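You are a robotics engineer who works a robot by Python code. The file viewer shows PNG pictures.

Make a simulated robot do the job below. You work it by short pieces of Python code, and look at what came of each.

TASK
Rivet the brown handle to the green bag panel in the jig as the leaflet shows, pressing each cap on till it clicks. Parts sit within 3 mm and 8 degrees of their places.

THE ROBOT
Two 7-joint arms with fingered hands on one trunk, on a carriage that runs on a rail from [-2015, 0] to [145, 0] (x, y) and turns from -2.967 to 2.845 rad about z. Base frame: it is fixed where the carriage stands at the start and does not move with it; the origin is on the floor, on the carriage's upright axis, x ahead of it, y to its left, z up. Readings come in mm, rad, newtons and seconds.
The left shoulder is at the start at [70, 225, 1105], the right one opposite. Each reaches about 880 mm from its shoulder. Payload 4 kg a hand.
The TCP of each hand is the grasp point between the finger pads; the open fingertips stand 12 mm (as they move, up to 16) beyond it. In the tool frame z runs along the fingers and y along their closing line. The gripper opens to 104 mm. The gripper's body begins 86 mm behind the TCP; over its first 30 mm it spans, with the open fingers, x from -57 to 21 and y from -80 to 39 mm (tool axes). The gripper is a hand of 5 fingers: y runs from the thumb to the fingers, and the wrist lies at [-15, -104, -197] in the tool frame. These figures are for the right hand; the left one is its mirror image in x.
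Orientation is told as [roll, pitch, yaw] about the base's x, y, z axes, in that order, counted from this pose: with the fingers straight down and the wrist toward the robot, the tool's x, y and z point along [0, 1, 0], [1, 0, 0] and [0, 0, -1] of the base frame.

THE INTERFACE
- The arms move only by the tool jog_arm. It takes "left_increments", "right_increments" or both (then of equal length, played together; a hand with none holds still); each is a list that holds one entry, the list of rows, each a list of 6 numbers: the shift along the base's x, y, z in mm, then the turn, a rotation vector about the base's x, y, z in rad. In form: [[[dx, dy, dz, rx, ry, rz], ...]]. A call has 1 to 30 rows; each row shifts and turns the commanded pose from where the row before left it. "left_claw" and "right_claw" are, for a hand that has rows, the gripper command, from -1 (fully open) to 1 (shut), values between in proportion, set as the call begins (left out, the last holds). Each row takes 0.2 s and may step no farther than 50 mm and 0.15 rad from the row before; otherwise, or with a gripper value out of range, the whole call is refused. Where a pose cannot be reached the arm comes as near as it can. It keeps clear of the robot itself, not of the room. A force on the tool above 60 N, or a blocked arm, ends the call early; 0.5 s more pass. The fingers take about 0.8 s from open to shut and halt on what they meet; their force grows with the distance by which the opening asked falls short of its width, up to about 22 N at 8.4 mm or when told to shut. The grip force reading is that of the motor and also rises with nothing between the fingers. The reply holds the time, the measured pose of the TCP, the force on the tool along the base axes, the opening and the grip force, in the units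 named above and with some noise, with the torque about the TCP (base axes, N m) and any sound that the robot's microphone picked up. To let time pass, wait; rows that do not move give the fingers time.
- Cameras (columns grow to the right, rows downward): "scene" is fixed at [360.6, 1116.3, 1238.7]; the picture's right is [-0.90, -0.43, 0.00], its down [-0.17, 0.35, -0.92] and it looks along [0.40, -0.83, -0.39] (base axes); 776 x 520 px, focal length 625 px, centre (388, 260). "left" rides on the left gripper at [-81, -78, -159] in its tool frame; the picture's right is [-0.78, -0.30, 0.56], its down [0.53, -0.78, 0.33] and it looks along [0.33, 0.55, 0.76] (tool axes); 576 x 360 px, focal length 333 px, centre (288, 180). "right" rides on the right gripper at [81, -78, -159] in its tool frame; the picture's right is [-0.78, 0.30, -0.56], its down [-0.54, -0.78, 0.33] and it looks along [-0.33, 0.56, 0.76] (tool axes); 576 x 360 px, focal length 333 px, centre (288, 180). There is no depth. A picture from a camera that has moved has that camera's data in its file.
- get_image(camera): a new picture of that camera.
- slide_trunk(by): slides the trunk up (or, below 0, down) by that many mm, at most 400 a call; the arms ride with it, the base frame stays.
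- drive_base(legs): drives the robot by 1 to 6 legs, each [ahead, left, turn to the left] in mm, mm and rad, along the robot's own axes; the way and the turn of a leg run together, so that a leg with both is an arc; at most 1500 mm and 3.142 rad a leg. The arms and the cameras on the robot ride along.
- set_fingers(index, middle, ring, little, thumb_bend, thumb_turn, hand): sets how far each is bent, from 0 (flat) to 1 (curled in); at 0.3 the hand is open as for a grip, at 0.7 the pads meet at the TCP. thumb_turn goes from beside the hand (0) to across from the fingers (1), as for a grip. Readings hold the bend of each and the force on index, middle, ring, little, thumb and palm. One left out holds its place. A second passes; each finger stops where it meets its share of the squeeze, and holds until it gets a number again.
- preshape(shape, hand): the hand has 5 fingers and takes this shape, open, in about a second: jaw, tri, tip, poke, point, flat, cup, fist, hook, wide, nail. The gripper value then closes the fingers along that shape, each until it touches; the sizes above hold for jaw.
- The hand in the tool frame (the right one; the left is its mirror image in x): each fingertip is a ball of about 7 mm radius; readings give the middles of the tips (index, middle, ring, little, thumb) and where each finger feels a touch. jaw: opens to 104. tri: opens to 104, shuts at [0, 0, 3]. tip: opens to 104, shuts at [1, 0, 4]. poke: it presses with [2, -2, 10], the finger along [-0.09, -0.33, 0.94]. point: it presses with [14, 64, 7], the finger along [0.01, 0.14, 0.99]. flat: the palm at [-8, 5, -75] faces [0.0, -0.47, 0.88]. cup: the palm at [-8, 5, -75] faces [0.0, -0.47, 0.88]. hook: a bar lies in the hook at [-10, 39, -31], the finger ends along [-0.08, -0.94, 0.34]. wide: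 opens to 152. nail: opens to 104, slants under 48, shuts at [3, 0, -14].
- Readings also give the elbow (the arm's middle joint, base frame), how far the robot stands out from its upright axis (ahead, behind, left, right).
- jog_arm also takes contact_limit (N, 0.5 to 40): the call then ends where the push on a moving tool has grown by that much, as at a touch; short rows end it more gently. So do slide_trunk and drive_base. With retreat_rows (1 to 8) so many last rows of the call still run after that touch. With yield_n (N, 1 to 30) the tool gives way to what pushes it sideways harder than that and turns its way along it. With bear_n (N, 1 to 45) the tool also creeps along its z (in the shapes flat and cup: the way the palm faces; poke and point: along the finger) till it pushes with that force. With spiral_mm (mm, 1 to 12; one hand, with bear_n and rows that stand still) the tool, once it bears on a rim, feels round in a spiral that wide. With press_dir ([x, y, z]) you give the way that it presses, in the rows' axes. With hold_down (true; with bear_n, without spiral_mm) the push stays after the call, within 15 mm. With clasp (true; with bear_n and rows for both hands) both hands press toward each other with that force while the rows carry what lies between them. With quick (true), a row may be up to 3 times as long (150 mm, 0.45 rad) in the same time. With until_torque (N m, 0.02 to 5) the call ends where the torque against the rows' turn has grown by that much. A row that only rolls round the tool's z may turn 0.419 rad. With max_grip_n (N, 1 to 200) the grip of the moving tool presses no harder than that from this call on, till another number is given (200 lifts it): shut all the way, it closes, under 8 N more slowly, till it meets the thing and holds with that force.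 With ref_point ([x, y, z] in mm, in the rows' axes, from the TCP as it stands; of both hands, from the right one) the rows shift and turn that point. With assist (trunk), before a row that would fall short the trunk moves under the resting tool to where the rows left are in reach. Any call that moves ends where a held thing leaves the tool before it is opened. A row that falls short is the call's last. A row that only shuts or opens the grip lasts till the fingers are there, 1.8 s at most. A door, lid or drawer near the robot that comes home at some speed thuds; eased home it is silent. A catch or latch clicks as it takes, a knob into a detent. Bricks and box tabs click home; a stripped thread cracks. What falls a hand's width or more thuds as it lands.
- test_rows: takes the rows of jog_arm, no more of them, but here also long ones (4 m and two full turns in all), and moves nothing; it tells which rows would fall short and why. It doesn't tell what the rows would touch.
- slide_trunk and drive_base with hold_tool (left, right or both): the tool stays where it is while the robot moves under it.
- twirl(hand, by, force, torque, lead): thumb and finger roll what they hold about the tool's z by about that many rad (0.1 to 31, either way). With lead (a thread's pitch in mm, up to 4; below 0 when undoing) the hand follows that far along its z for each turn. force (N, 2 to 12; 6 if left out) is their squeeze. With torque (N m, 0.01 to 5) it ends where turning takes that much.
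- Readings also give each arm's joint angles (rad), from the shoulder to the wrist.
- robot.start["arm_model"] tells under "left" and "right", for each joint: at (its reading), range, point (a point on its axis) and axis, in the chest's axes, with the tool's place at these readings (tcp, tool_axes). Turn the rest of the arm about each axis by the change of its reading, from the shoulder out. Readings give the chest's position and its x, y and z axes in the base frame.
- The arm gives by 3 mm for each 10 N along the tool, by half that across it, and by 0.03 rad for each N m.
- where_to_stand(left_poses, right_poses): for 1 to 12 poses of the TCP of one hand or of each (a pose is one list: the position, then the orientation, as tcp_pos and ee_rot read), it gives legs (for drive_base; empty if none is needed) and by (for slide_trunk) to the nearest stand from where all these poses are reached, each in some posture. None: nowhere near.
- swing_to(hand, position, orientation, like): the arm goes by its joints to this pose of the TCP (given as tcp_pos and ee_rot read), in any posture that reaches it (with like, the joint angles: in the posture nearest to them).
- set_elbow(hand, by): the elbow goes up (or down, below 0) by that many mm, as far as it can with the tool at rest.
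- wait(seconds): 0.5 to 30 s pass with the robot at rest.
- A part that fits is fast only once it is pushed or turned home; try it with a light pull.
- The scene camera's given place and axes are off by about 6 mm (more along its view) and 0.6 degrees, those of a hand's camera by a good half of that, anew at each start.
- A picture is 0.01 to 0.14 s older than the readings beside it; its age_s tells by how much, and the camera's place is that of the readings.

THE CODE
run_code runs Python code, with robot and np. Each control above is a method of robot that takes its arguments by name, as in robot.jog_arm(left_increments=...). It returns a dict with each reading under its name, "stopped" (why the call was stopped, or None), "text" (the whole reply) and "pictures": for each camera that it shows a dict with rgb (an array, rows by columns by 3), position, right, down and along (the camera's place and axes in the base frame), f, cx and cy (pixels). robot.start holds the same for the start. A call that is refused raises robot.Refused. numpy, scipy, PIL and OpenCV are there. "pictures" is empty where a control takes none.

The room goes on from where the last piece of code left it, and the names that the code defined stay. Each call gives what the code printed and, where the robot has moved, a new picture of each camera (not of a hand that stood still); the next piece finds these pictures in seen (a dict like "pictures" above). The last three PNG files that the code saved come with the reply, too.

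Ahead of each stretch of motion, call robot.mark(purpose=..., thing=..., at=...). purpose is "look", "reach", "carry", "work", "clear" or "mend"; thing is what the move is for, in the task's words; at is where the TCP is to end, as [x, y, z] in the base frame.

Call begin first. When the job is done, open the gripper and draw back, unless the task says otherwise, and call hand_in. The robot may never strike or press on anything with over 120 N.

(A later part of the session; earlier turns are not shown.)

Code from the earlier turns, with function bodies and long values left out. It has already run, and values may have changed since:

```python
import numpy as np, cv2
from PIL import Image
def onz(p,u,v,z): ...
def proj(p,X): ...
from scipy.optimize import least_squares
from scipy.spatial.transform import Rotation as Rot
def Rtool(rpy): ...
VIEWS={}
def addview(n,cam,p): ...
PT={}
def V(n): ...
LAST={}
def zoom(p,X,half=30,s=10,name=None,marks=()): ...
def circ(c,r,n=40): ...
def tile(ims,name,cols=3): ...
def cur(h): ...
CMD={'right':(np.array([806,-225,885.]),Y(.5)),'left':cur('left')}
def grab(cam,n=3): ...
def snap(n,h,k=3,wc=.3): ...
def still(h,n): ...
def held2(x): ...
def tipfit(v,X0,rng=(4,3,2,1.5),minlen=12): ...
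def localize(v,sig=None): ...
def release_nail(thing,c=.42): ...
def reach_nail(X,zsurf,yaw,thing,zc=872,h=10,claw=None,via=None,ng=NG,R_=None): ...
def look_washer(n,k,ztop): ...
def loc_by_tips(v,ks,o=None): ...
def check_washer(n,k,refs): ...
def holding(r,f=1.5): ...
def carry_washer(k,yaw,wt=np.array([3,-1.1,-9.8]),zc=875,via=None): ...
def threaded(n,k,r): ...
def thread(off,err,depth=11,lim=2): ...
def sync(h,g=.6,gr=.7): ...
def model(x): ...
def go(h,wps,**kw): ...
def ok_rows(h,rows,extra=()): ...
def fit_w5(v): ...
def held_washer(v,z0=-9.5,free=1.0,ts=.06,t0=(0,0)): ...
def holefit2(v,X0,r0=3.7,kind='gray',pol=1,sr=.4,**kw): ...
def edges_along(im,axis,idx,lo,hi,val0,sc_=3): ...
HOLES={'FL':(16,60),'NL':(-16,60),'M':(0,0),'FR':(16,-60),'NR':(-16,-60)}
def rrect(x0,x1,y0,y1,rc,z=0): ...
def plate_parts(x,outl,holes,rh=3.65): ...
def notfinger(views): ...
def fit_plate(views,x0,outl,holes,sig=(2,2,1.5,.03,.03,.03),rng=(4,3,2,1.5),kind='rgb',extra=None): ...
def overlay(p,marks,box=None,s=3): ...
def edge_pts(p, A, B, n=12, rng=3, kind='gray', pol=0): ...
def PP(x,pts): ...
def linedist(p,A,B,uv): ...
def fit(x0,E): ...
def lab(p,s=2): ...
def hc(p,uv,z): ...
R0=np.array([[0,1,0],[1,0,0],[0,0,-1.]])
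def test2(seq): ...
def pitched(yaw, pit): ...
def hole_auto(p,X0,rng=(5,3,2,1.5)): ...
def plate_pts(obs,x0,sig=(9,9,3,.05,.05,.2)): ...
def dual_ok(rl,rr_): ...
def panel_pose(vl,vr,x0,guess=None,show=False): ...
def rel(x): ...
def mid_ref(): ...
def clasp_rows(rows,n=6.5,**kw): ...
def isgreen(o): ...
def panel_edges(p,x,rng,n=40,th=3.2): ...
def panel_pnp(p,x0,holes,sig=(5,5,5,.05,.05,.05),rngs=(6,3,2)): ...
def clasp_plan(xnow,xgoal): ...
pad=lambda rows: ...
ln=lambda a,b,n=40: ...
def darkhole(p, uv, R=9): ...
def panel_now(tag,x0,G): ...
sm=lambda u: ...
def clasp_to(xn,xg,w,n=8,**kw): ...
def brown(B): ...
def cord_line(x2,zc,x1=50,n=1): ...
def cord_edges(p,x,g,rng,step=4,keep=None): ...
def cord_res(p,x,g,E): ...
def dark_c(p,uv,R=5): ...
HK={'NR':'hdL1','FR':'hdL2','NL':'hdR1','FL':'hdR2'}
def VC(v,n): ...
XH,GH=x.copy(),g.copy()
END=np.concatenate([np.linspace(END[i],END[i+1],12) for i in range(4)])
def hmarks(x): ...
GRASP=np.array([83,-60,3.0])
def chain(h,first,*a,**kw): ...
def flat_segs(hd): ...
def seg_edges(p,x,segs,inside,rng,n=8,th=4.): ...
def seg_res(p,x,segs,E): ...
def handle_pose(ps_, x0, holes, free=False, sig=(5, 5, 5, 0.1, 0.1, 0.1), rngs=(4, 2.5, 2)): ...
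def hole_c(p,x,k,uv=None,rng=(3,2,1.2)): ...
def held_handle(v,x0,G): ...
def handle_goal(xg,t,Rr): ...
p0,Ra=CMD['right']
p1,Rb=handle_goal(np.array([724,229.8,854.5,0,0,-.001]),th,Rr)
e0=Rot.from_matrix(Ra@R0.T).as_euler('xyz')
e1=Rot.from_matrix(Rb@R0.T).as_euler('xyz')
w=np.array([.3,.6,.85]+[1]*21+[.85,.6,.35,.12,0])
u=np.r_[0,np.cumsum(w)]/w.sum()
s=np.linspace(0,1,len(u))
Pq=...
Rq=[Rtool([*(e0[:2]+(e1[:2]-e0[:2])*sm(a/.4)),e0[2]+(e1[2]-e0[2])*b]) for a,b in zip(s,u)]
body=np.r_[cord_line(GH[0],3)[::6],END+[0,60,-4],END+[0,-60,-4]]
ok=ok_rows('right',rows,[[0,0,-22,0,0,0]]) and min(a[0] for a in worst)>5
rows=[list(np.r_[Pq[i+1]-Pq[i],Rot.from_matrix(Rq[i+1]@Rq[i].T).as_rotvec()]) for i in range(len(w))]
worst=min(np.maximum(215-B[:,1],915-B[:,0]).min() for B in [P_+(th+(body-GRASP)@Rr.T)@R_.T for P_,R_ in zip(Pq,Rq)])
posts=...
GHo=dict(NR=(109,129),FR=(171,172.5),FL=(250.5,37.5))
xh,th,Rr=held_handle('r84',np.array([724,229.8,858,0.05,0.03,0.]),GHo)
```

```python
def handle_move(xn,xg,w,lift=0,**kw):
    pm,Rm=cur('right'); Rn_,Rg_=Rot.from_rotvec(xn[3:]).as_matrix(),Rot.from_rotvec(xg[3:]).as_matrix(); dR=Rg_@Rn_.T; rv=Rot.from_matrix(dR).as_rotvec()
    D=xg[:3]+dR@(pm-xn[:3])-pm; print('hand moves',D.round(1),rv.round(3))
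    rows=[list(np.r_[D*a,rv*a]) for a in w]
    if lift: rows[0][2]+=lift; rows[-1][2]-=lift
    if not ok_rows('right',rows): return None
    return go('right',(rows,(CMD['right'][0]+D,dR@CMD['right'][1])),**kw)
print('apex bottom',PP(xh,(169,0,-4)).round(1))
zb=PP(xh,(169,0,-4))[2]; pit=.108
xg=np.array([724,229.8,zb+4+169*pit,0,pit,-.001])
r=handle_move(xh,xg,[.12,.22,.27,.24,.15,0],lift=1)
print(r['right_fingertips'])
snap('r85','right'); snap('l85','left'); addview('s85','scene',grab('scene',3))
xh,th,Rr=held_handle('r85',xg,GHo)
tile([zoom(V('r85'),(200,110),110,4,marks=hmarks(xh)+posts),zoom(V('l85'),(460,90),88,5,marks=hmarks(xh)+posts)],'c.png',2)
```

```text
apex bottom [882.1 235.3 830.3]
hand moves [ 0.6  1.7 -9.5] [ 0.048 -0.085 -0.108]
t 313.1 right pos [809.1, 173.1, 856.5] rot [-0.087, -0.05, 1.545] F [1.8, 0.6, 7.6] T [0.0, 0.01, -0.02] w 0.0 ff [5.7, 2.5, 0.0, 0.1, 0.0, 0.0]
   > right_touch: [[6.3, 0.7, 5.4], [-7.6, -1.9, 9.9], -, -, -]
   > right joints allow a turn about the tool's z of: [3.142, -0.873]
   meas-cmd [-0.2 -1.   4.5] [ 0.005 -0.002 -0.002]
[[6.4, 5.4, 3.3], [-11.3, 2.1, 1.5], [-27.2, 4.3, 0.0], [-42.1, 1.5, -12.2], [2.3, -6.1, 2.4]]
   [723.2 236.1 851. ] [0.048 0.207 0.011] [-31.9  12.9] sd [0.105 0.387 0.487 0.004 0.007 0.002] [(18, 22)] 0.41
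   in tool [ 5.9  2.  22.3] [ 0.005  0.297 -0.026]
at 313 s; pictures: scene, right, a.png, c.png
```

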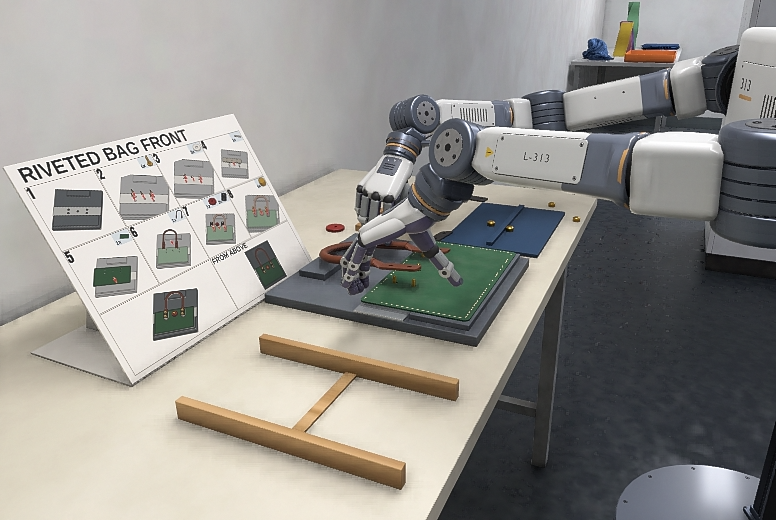

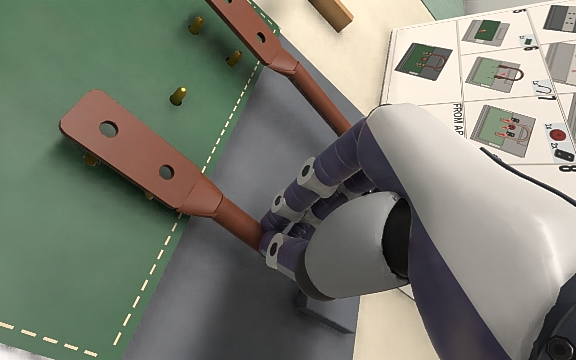

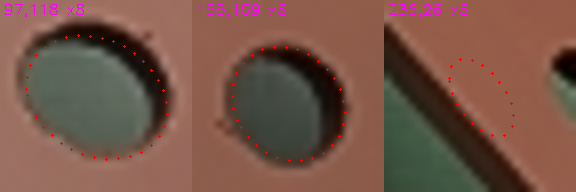

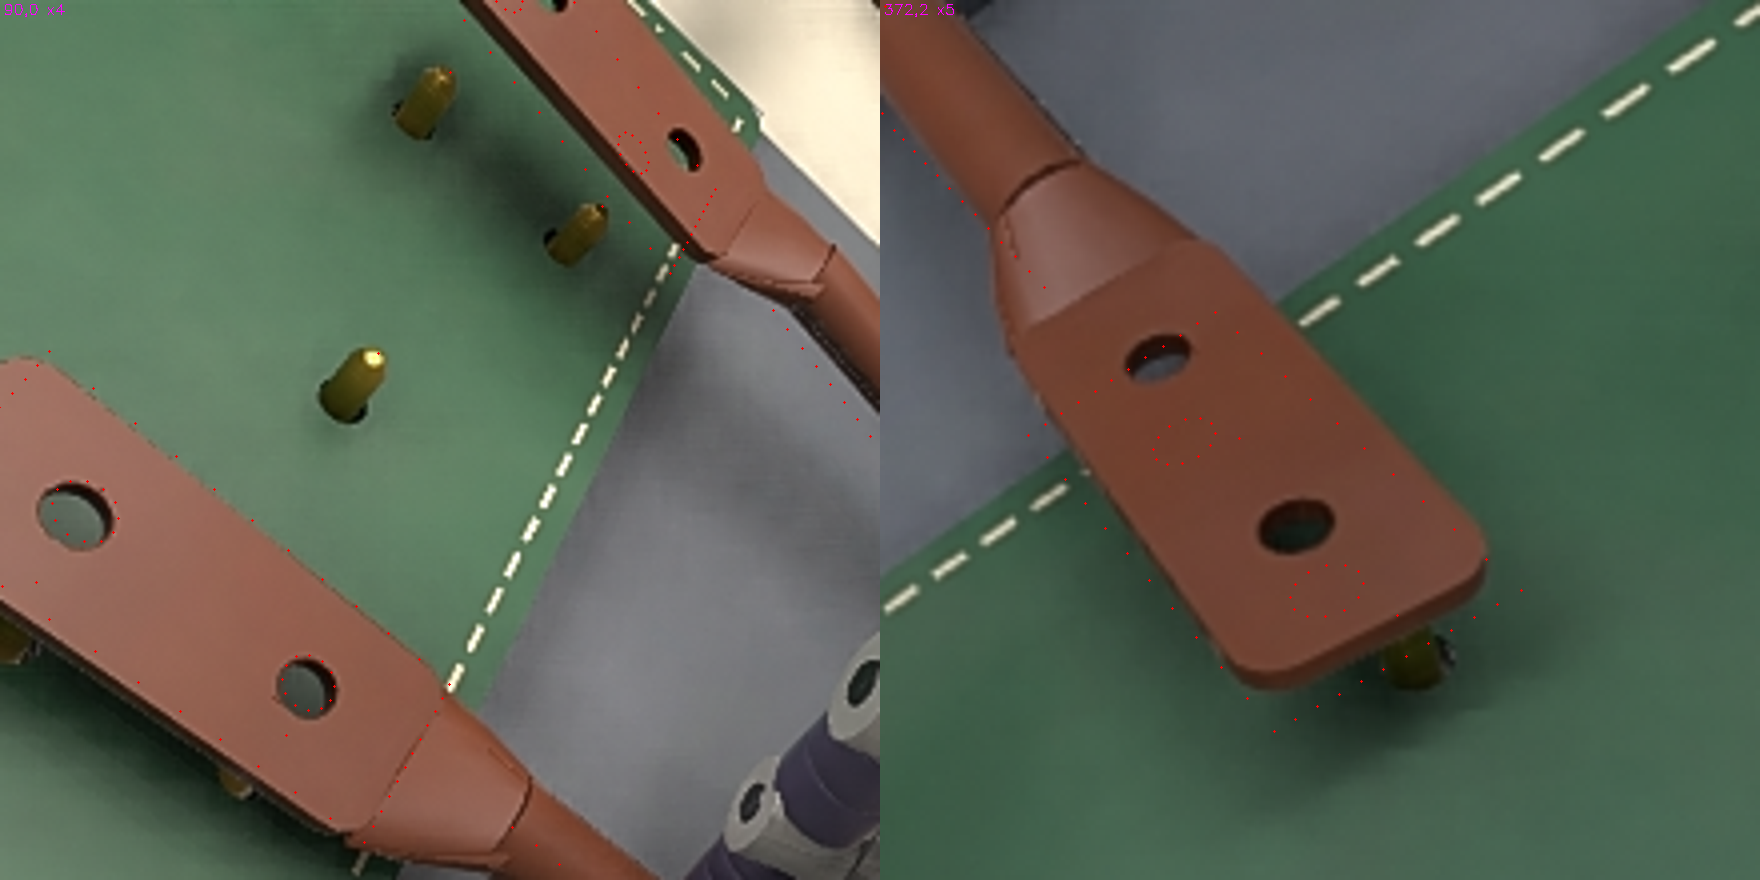

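```python
pr,pl=V('r85'),V('l85')
Gr=dict(NR=(90+75/4,515/4),FR=(90+307/4,688/4),FL=(90+685/4,150/4)); Gl=dict(FL=(372+(1157-880)/5,2+358/5),NL=(372+(1297-880)/5,2+526/5))
x,res=plate_pts([(pr,k,uv,.4) for k,uv in Gr.items()]+[(pl,k,uv,.4) for k,uv in Gl.items()],np.array([724,229.8,852,0,.1,0]),(9,9,9,.2,.2,.2)); print(x.round(3),res.round(1))
xh,_=handle_pose([pr,pl],x,[Gr,Gl]); handle_pose([pr],x,[Gr])
for k in HK: print(k,PP(xh,(*HOLES[k],-4)).round(1),(PP(xh,(*HOLES[k],-4))-PT['u'+k]).round(1))
Cb=PP(xh,cord_line(GH[0],3))-[0,0,7]; i=np.argmin(np.where((Cb[:,0]>858)&(Cb[:,0]<909),Cb[:,2],999)); print('lowest over block',Cb[i].round(1))
pm,Rm=cur('right'); Rh_=Rot.from_rotvec(xh[3:]).as_matrix(); print(((pm+np.array(LAST['right_fingertips'])@Rm.T-xh[:3])@Rh_).round(1))
tile([zoom(pr,(200,110),110,4,marks=hmarks(xh)+posts),zoom(pl,(460,90),88,5,marks=hmarks(xh)+posts)],'c.png',2)
Image.fromarray(zoom(V('s85'),(390,262),70,8,marks=hmarks(xh)+posts)).save('d.png')
```

```text
[725.735 234.903 854.703   0.116   0.102  -0.041] [ 0.6  0.2 -0.4 -0.2 -0.3 -0.1  0.6 -0.5 -0.4  0.3]
   [725.7 234.7 854.9] [ 0.112  0.105 -0.034] [-31.9  12.9] sd [0.074 0.082 0.13  0.002 0.003 0.001] [(33, 23), (25, 23)] 0.33
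   [725.8 235.9 853.9] [ 0.12   0.108 -0.036] [-31.9  12.9] sd [0.107 0.564 0.618 0.005 0.004 0.002] [(33, 29)] 0.16
NR [706.7 176.2 846. ] [-1.1  6.3  3.9]
FR [738.5 175.1 842.6] [-1.8  5.2  0.5]
NL [712.2 295.3 859.3] [ 4.1  5.8 17.1]
FL [744.  294.2 856. ] [ 3.8  4.3 13.7]
lowest over block [873.8 186.3 830.2]
[[ 79.  -52.2  12.3]
 [ 96.1 -54.9  17.6]
 [111.4 -52.2  21.9]
 [123.7 -53.9  36.9]
 [ 83.1 -63.5  14.6]]
at 313 s; pictures: c.png, d.png
```

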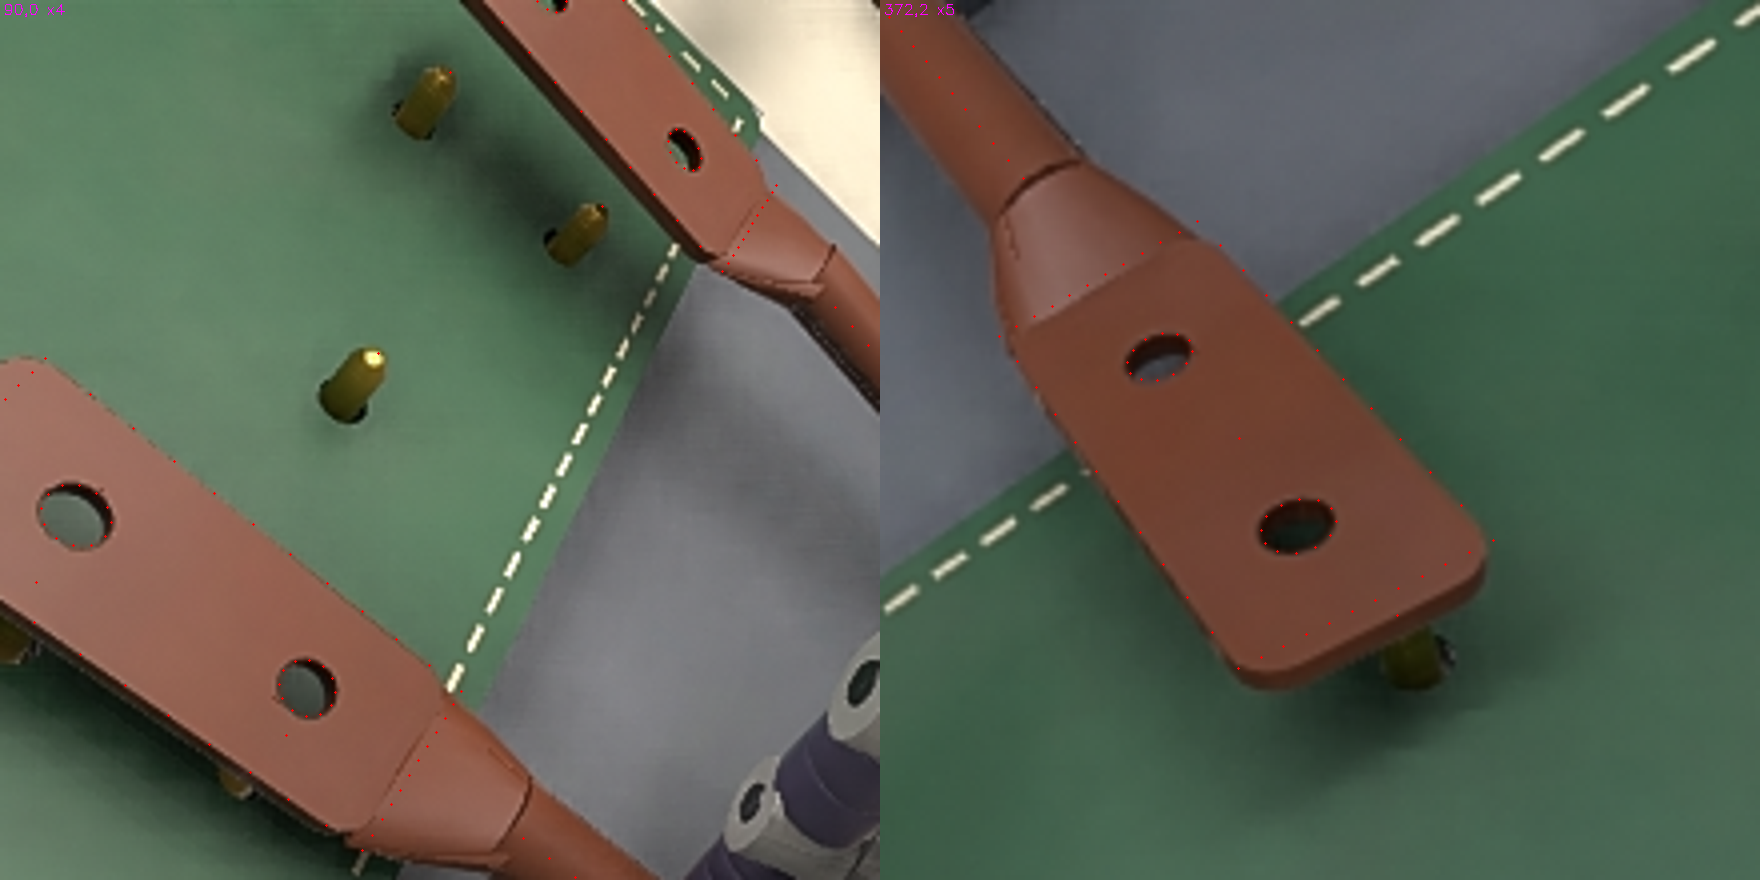

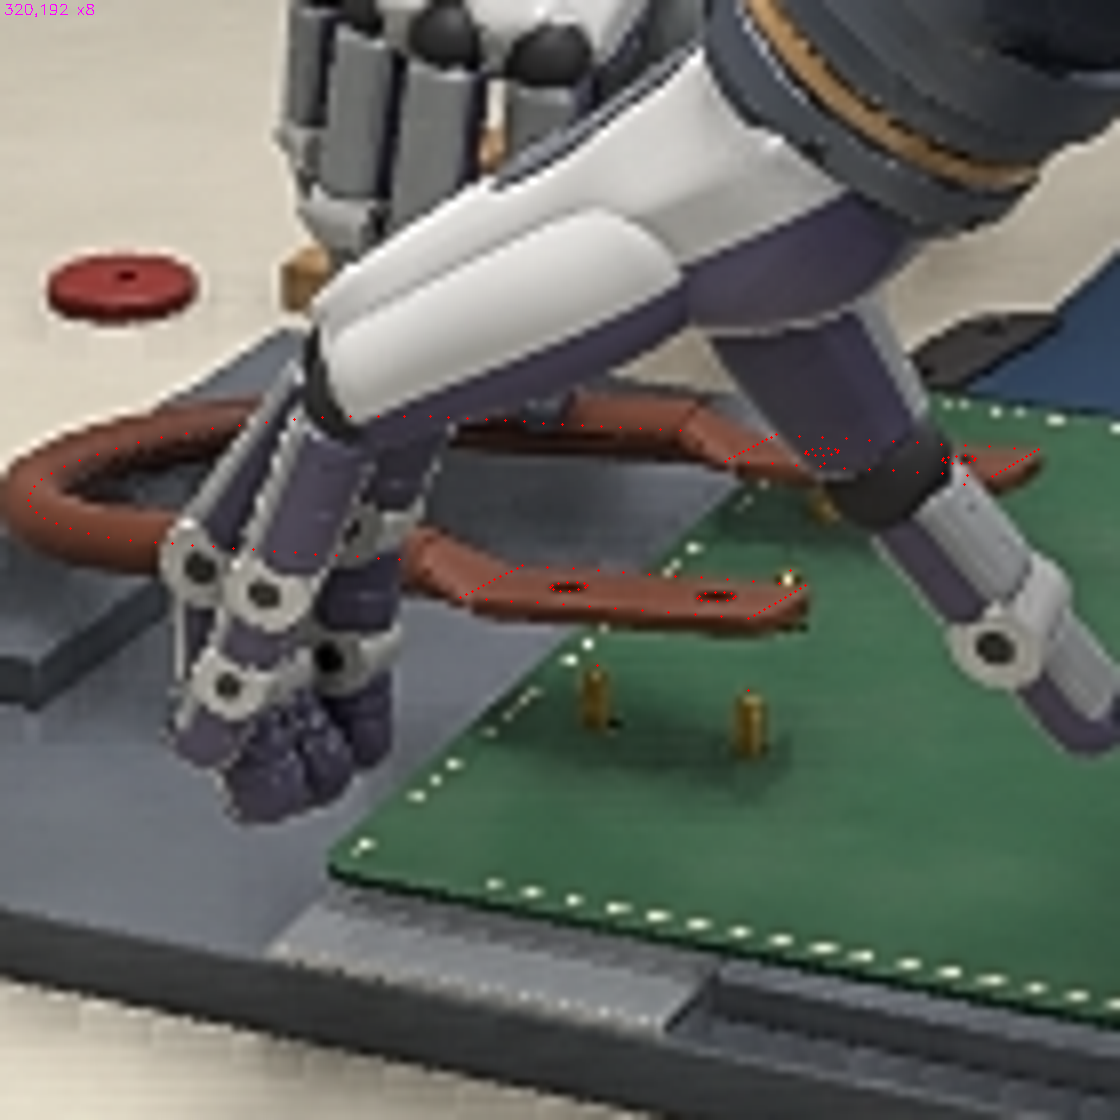

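```python
robot.mark(purpose='mend',thing='brown handle',at=[800,170,845])
p0=CMD['right'][0]
r=go('right',[(p0+[0,0,11],None,1.6)])
if sum(r['right_finger forces'])<1:
    r=go('right',still('right',2),claw=.4,quiet=True)
snap('r86','right'); snap('l86','left'); addview('s86','scene',grab('scene',3))
xg=np.array([725.7,234.7,848,0,.085,-.034])
tile([zoom(V('r86'),(200,110),110,4,marks=hmarks(xg)+posts),zoom(V('l86'),(460,90),88,5,marks=hmarks(xg)+posts)],'c.png',2)
```

```text
STOPPED: stopped in row 7 (right hand): the held thing left the tool; the commanded pose is now the measured one
t 315.1 right pos [808.4, 172.2, 862.8] rot [-0.085, -0.045, 1.547] F [-0.1, -0.3, 0.8] T [0.02, -0.01, -0.01] w 0.0 ff [0.0, 0.1, 0.1, 0.0, 0.0, 0.0]
   > right joints allow a turn about the tool's z of: [3.142, -0.873]
   > stopped in row 7 (right hand): the held thing left the tool; the commanded pose is now the measured one
   meas-cmd [-0.9 -1.9 -0.2] [-0.  0.  0.]
at 316 s; pictures: scene, right, c.png
```

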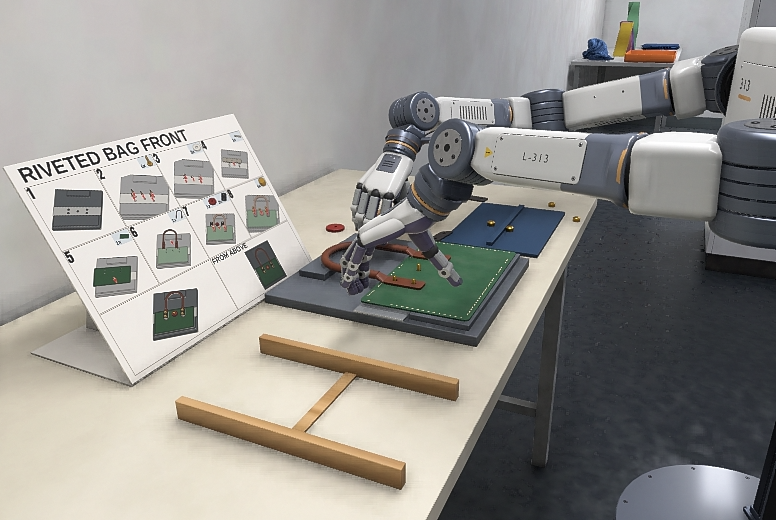

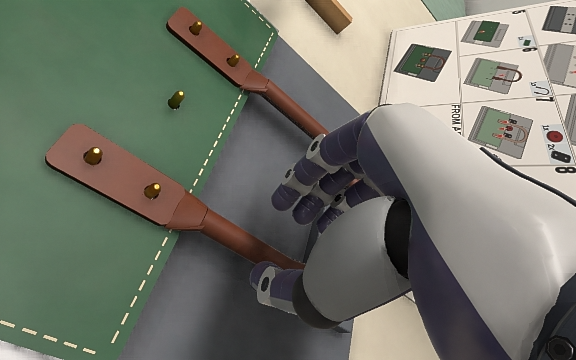

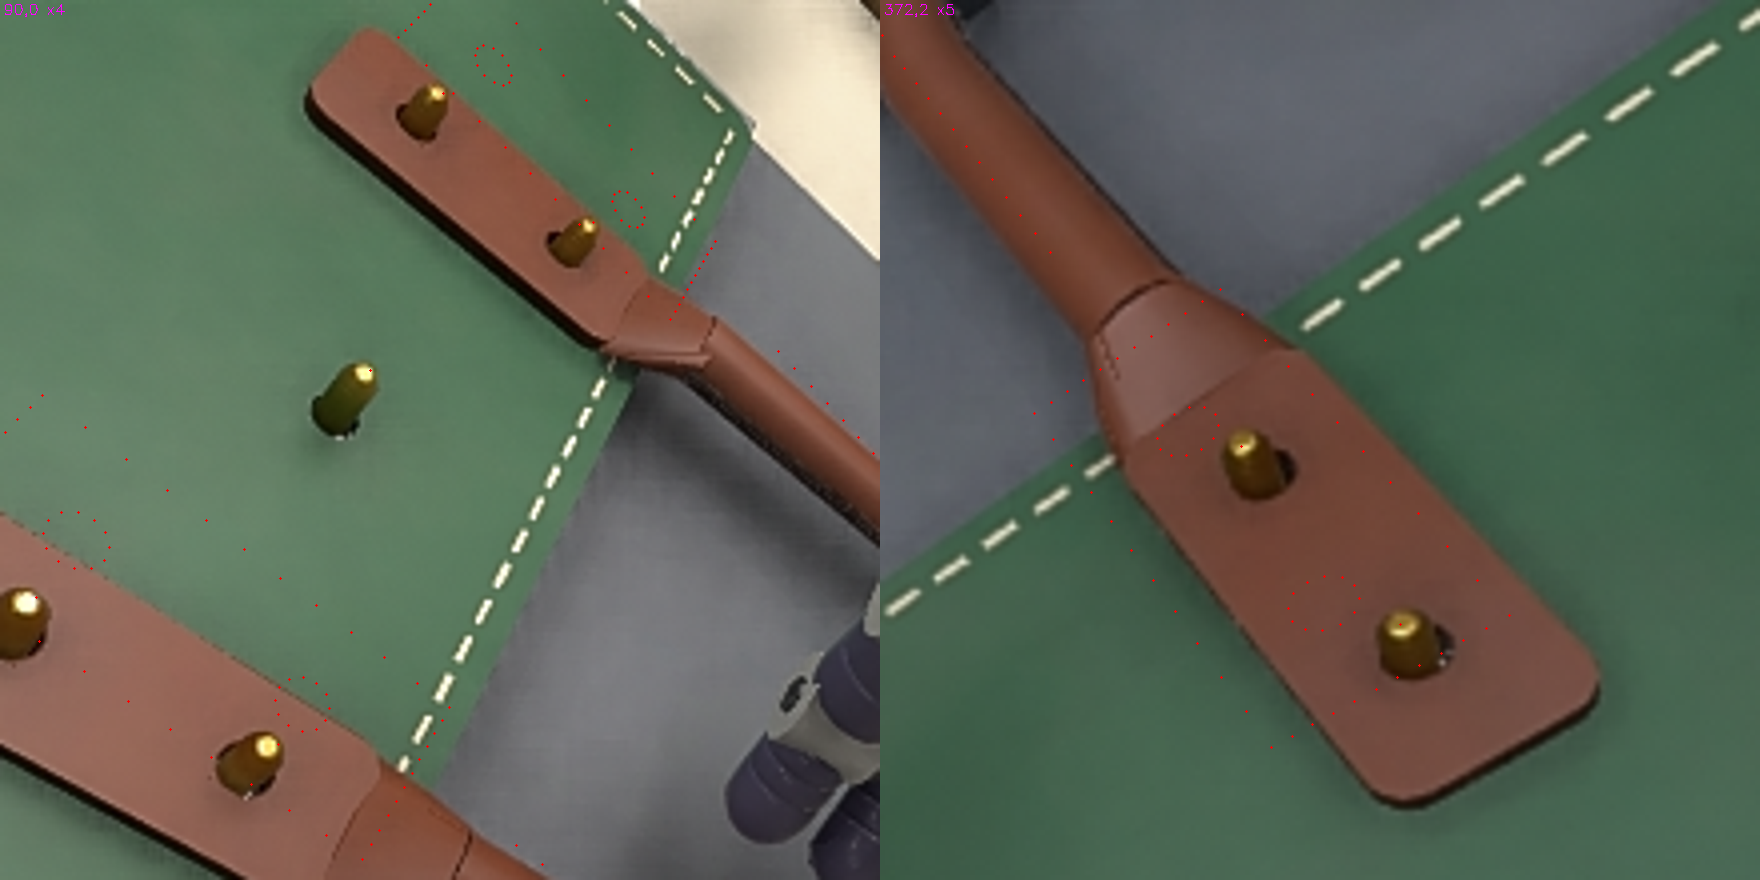

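```python
pr,pl=V('r86'),V('l86')
x,_=handle_pose([pr,pl],np.array([724,229.8,833.5,0,0,0.]),[{},{}],sig=(1,1,3,.03,.03,.02))
for k in HOLES:
    o=[]
    for v in('r86','l86'):
        u=proj(V(v),PT['u'+k])
        if 8<u[0]<568 and 8<u[1]<352: X,q,im=tipfit(v,PT['u'+k]); o.append((v,X.round(1).tolist(),q))
    print(k,o)
tile([zoom(V('r83'),(146,190),45,6),zoom(V('s86'),(335,228),15,18),zoom(V('r1'),(220,97),18,15),zoom(V('r86'),(520,130),45,6),zoom(V('l63'),(55,50),54,5),zoom(V('r86'),(425,62),34,8)],'a.png',3)
```

```text
[723.9 228.7 836.5] [ 0.01   0.026 -0.002] [-31.9  12.9] sd [0.09  0.131 0.249 0.003 0.003 0.001] [(51, 31), (37, 24)] 0.46
FL [('r86', [740.4, 290.6, 842.3], (0.08, 9)), ('l86', [740.2, 289.9, 842.3], (None, 0))]
NL [('r86', [707.5, 290.6, 842.2], (0.15, 9)), ('l86', [708.1, 289.5, 842.2], (None, 0))]
M [('r86', [723.5, 230.1, 842.2], (0.28, 44)), ('l86', [724.3, 229.5, 842.2], (0.31, 48))]
FR [('r86', [740.3, 169.9, 842.1], (None, 0))]
NR [('r86', [707.8, 169.9, 842.1], (None, 0))]
at 316 s; pictures: a.png
```

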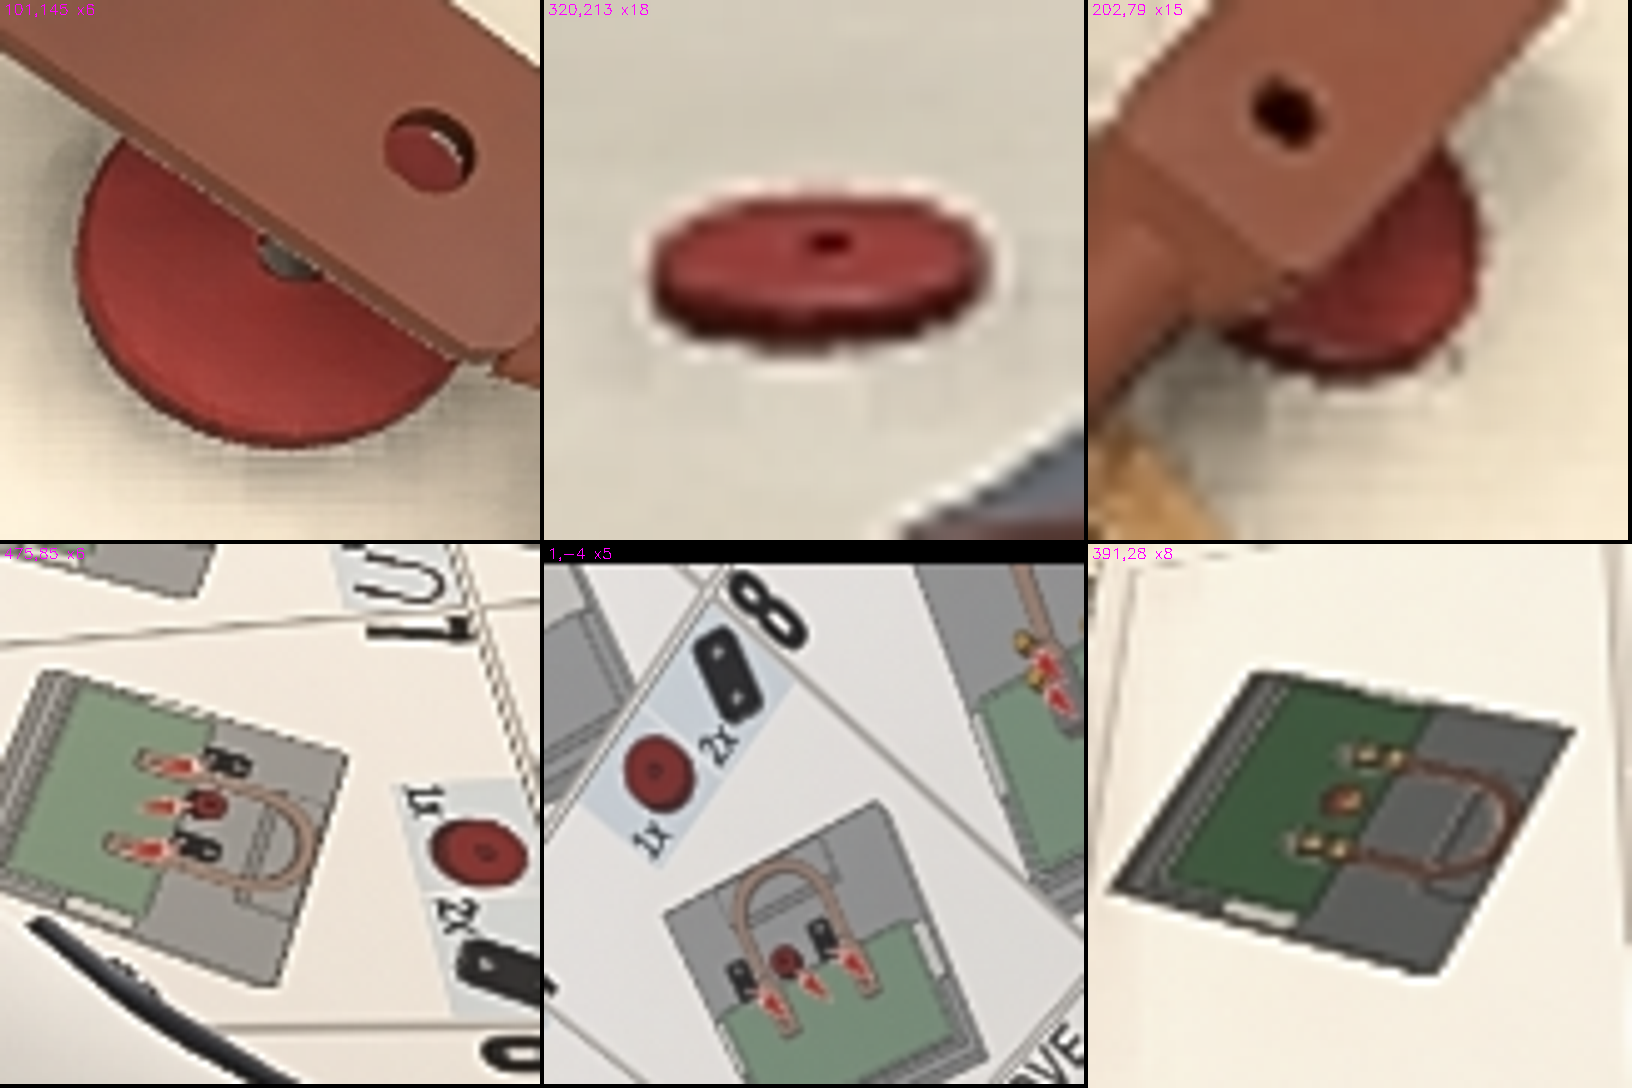

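```python
for p,n in((pr,'r'),(pl,'l')):
    xp,sd,ne,_=panel_pnp(p,np.array([724,229.8,829.5,0,0,0.]),{},sig=(.7,.7,3,.02,.02,.01)); print('panel',n,xp.round(3),ne)
    handle_pose([p],np.array([724,229.8,834.5,0,0,0.]),[{}],sig=(.7,.7,3,.03,.03,.01))
x1=np.array([724,229.8,833.5,0,0,0.])
tile([zoom(pr,(125,175),85,5,marks=hmarks(x)),zoom(pr,(220,50),50,8,marks=hmarks(x))],'a.png',2)
tile([zoom(V('s86'),(400,275),35,14)],'b.png',1)
```

```text
panel r [724.052 229.8   829.751  -0.004  -0.002   0.005] [14, 6]
   [722.6 232.4 828.4] [ 0.039 -0.01  -0.005] [-31.9  12.9] sd [0.209 0.73  1.18  0.008 0.005 0.002] [(50, 40)] 0.21
panel l [724.114 228.626 829.773  -0.004  -0.007   0.003] [15, 20]
   [725.7 228.2 833.4] [ 0.    -0.005 -0.001] [-31.9  12.9] sd [0.741 0.274 1.828 0.024 0.014 0.003] [(37, 24)] 0.3
at 316 s; pictures: a.png, b.png
```

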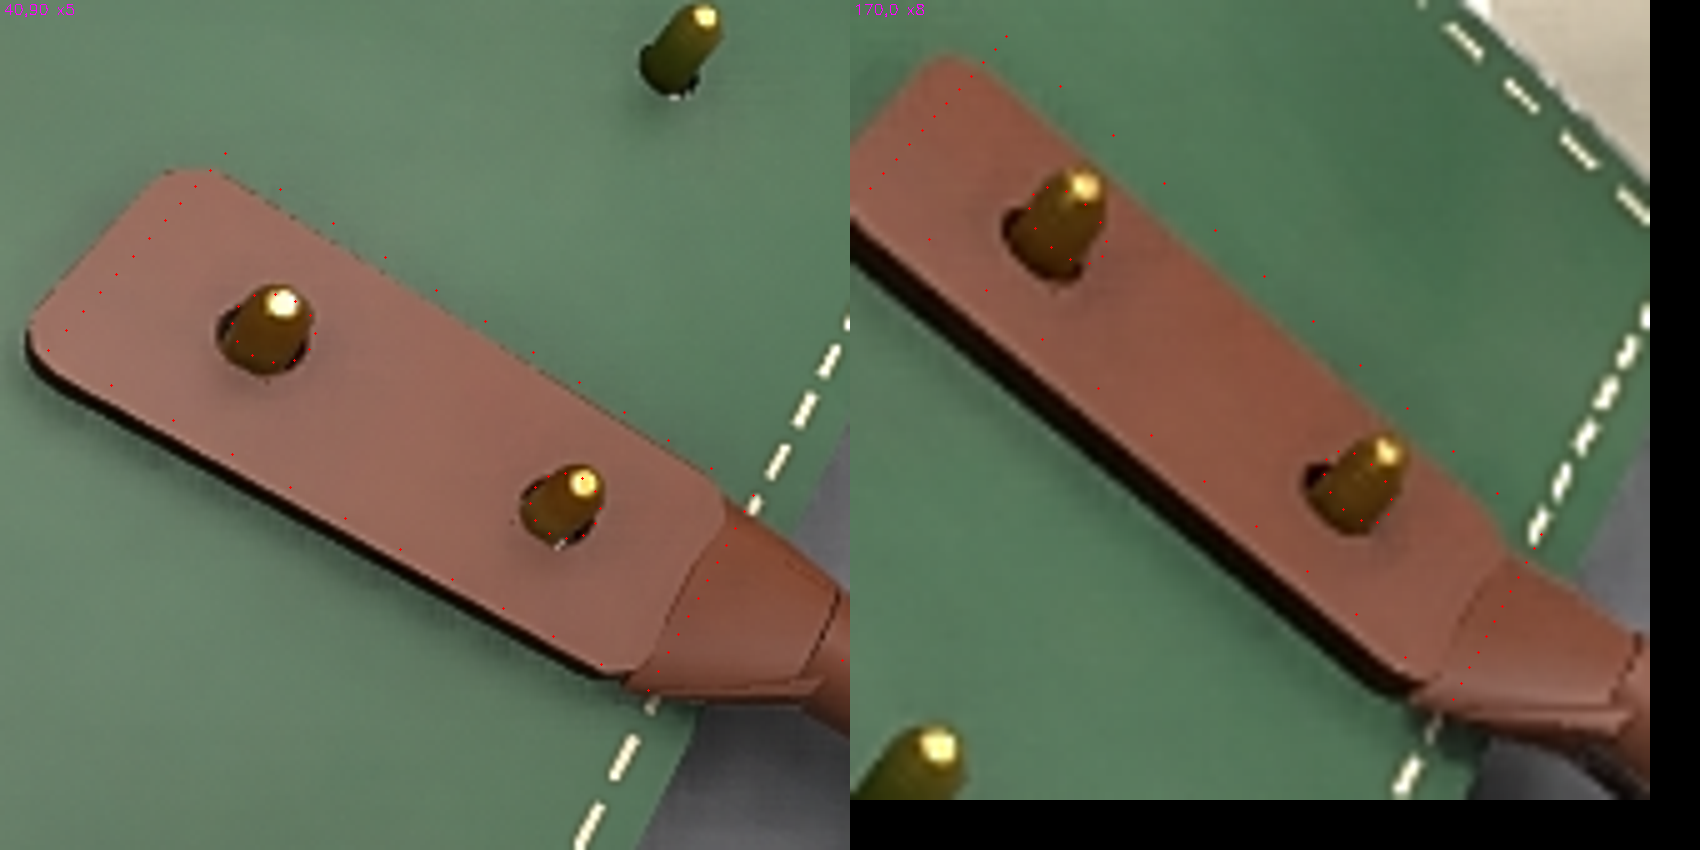

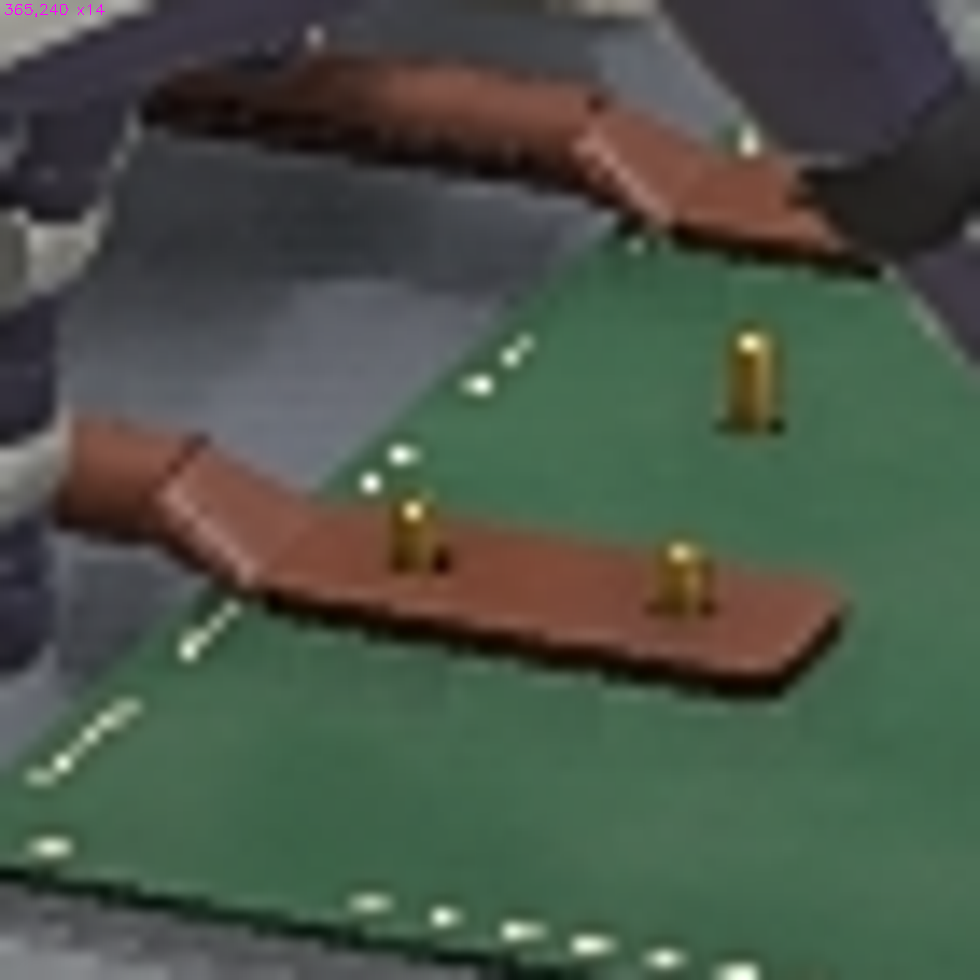

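```python
def views_of(X,maxd=520,mind=0):
    L=[]
    for v,(cam,p) in VIEWS.items():
        q=V(v); d=np.array(X)-q['position']
        if d@q['along']>50 and cam=='right':
            u=proj(q,np.array(X,float))
            if 12<u[0]<564 and 8<u[1]<352 and mind<np.linalg.norm(d)<maxd:
                hand=(u[0]>250 and u[1]>105+max(0,(u[0]-420))*.5 and u[1]>105+max(0,(380-u[0]))*.9)
                if not hand: L.append((round(np.linalg.norm(d)),v))
    L.sort(); return L
for n,X in (('tab1',(769,5,811)),('tab2',(790,-291,803))):
    L=views_of(X,600); print(n,L)
    ims=[]; last=None; used=[]
    for d,v in L:
        q=V(v)
        if any(np.linalg.norm(q['position']-u)<35 for u in used): continue
        used.append(q['position']); hf=int(45*333/d); im=cv2.resize(zoom(q,np.array(X,float),hf,6),(400,400),interpolation=cv2.INTER_AREA); cv2.putText(im,v,(5,40),0,.8,(255,0,0),2); ims.append(im)
    tile(ims[:8],n+'.png',4)
```

```text
tab1 [(292, 'r52'), (358, 'r16'), (362, 'r17'), (456, 'r1')]
tab2 [(164, 'r46'), (174, 'r10'), (193, 'r8'), (193, 'r9'), (318, 'r56'), (330, 'r55'), (330, 'r57'), (476, 'r82'), (569, 'r0')]
at 316 s; pictures: tab1.png, tab2.png
```

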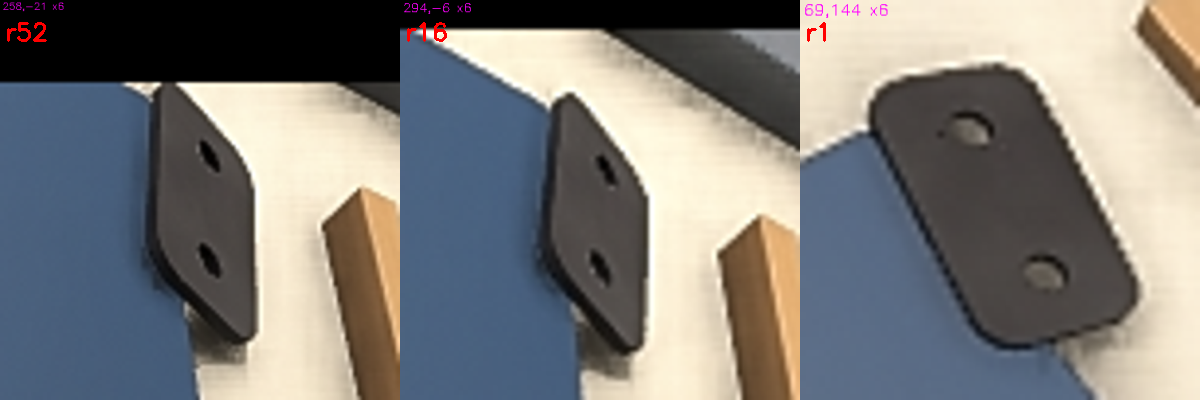

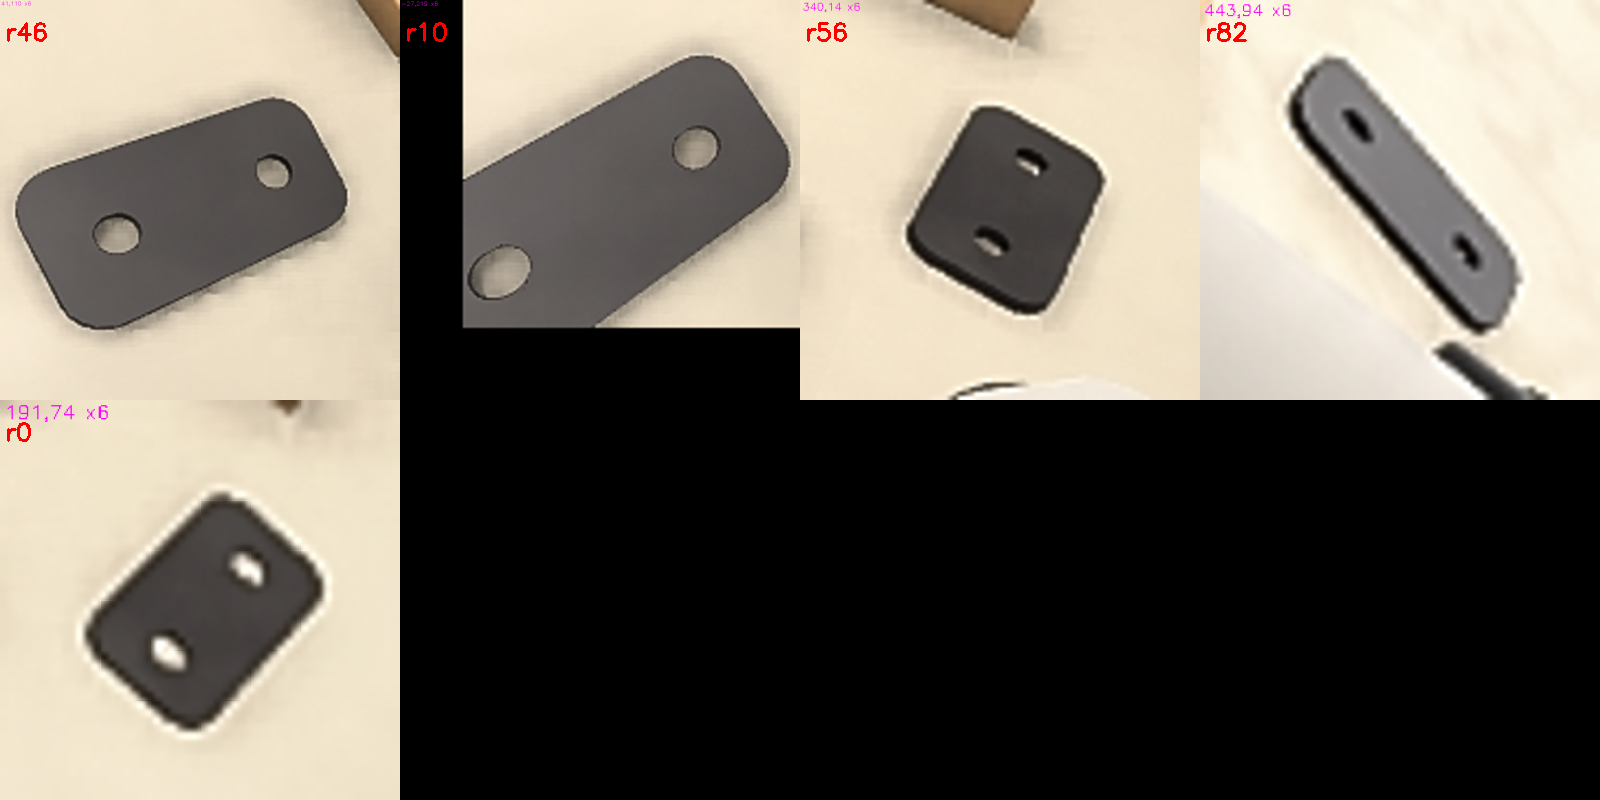

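```python
def dark(B): return (B.max(-1)<135)&(B.max(-1)-B.min(-1)<20)
TD=np.array([30,16,3.])
def tab_segs(td):
    a,w=td[:2]; return [(np.array(A,float),np.array(B,float)) for A,B in(((a,-w+8,0),(a,w-8,0)),((a-8,w,0),(-a+8,w,0)),((-a,w-8,0),(-a,-w+8,0)),((-a+8,-w,0),(a-8,-w,0)))]
def rrect(a,w,r=7,z=0):
    return np.concatenate([np.c_[sx*(a-r)+r*np.cos(t),sy*(w-r)+r*np.sin(t),np.full(8,z)] for (sx,sy),t in zip(((1,1),(-1,1),(-1,-1),(1,-1)),[np.linspace(k*np.pi/2,(k+1)*np.pi/2,8) for k in range(4)])])
HOLES['A']=(16,0); HOLES['B']=(-16,0); POSTS=['FL','NL','M','FR','NR']
def tab_marks(x): 
    o=rrect(*TD[:2]); o=np.concatenate([np.linspace(o[i],o[(i+1)%len(o)],2 if (i+1)%8 else 10) for i in range(len(o))])
    return [PP(x,o)]+[PP(x,circ((*HOLES[k],0),3.6,16)) for k in'AB']
def tab_pose(ps_,x0,free=False,sig=(5,5,3,.2,.2,.2),rngs=(5,3,2),holes=None,nuis=True):
    z=np.r_[x0,TD,np.zeros(2*len(ps_))]; z0=z.copy()
    def PV(p,z,j): q=dict(p); q['cx']=p['cx']+z[9+2*j]; q['cy']=p['cy']+z[10+2*j]; return q
    for it,rg in enumerate(rngs):
        E=[seg_edges(PV(p,z,j),z[:6],tab_segs(z[6:9]),dark,rg,8,z[8]) for j,p in enumerate(ps_)]
        H=[{k:hole_c(PV(p,z,j),z[:6],k,rng=(2,1.2))[0] for k in (holes[j] if holes else 'AB')} if it else {} for j,p in enumerate(ps_)]
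        def f(z):
            r=[(z-z0)/np.r_[sig,[2,2,1] if free else [.01]*3,np.full(2*len(ps_),1. if (nuis and len(ps_)>1) else .001)]]
            for j,(p,Es,Hh) in enumerate(zip(ps_,E,H)):
                q=PV(p,z,j); r+=[(proj(q,PP(z,(*HOLES[k],0)))-uv)/.4 for k,uv in Hh.items()]+[seg_res(q,z[:6],tab_segs(z[6:9]),[(si,dz*z[8]/max(-dz[2],1e-6),e) for si,dz,e in Es])/.6]
            return np.concatenate(r)
        s=least_squares(f,z,loss='cauchy',f_scale=1.5,x_scale=np.r_[1,1,1,.02,.02,.02,np.ones(3+2*len(ps_))]); z=s.x
    sd=np.sqrt(np.diag(np.linalg.inv(s.jac.T@s.jac)))
    print('  ',z[:3].round(1),Rot.from_rotvec(z[3:6]).as_euler('xyz').round(3),z[6:9].round(1),'sd',sd[:6].round(3),[sum(len(e[2]) for e in b) for b in E],np.median(np.abs(s.fun)).round(2))
    return z[:6],z[6:9]
p=V('r46'); sc=2*int(45*333/164)/400
a,b=onz(p,41+274*sc,110+171*sc,803),onz(p,41+117*sc,110+233*sc,803); print(a.round(1),b.round(1))
x0=np.r_[(a+b)/2,0,0,np.arctan2(*(a-b)[1::-1])]
vs=['r46','r10','r56','r0']; XT2,TD=tab_pose([V(v) for v in vs],x0,True,sig=(5,5,3,.01,.01,.2))
ims=[cv2.resize(zoom(V(v),XT2[:3],int(45*333/np.linalg.norm(V(v)['position']-XT2[:3])),6,marks=tab_marks(XT2)),(450,450),interpolation=cv2.INTER_AREA) for v in vs]
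a,b=PT['tab1a'],PT['tab1b']; x0=np.r_[(a+b)/2,Rot.from_euler('xyz',[.25,.1,np.arctan2(*(a-b)[1::-1])]).as_rotvec()]
vs=['r52','r16','r1','r81']; XT1,_=tab_pose([V(v) for v in vs],x0,holes=['AB','AB','AB',''])
ims+=[cv2.resize(zoom(V(v),XT1[:3],int(45*333/np.linalg.norm(V(v)['position']-XT1[:3])),8,marks=tab_marks(XT1)),(450,450),interpolation=cv2.INTER_AREA) for v in vs]
tile(ims,'a.png',4); print(PP(XT1,[(30,16,-3),(-30,16,-3),(-30,-16,-3),(30,-16,-3),(0,16,-3),(0,-16,-3)]).round(1))
```

```text
[ 806.2 -293.2  803. ] [ 774.2 -288.7  803. ]
   [ 790.1 -292.   804.6] [ 0.002  0.006 -0.14 ] [29.  16.   2.8] sd [0.351 0.394 0.827 0.009 0.009 0.003] [32, 19, 32, 32] 0.19
   [771.9   5.1 808.3] [0.236 0.06  1.337] [29.  16.   2.8] sd [0.706 0.722 0.741 0.008 0.007 0.007] [24, 25, 29, 7] 0.18
[[763.1  38.  807.3]
 [749.2 -20.2 810.9]
 [779.3 -27.9 803.4]
 [793.2  30.4 799.8]
 [756.1   8.9 809.1]
 [786.3   1.2 801.6]]
at 316 s; pictures: a.png
```

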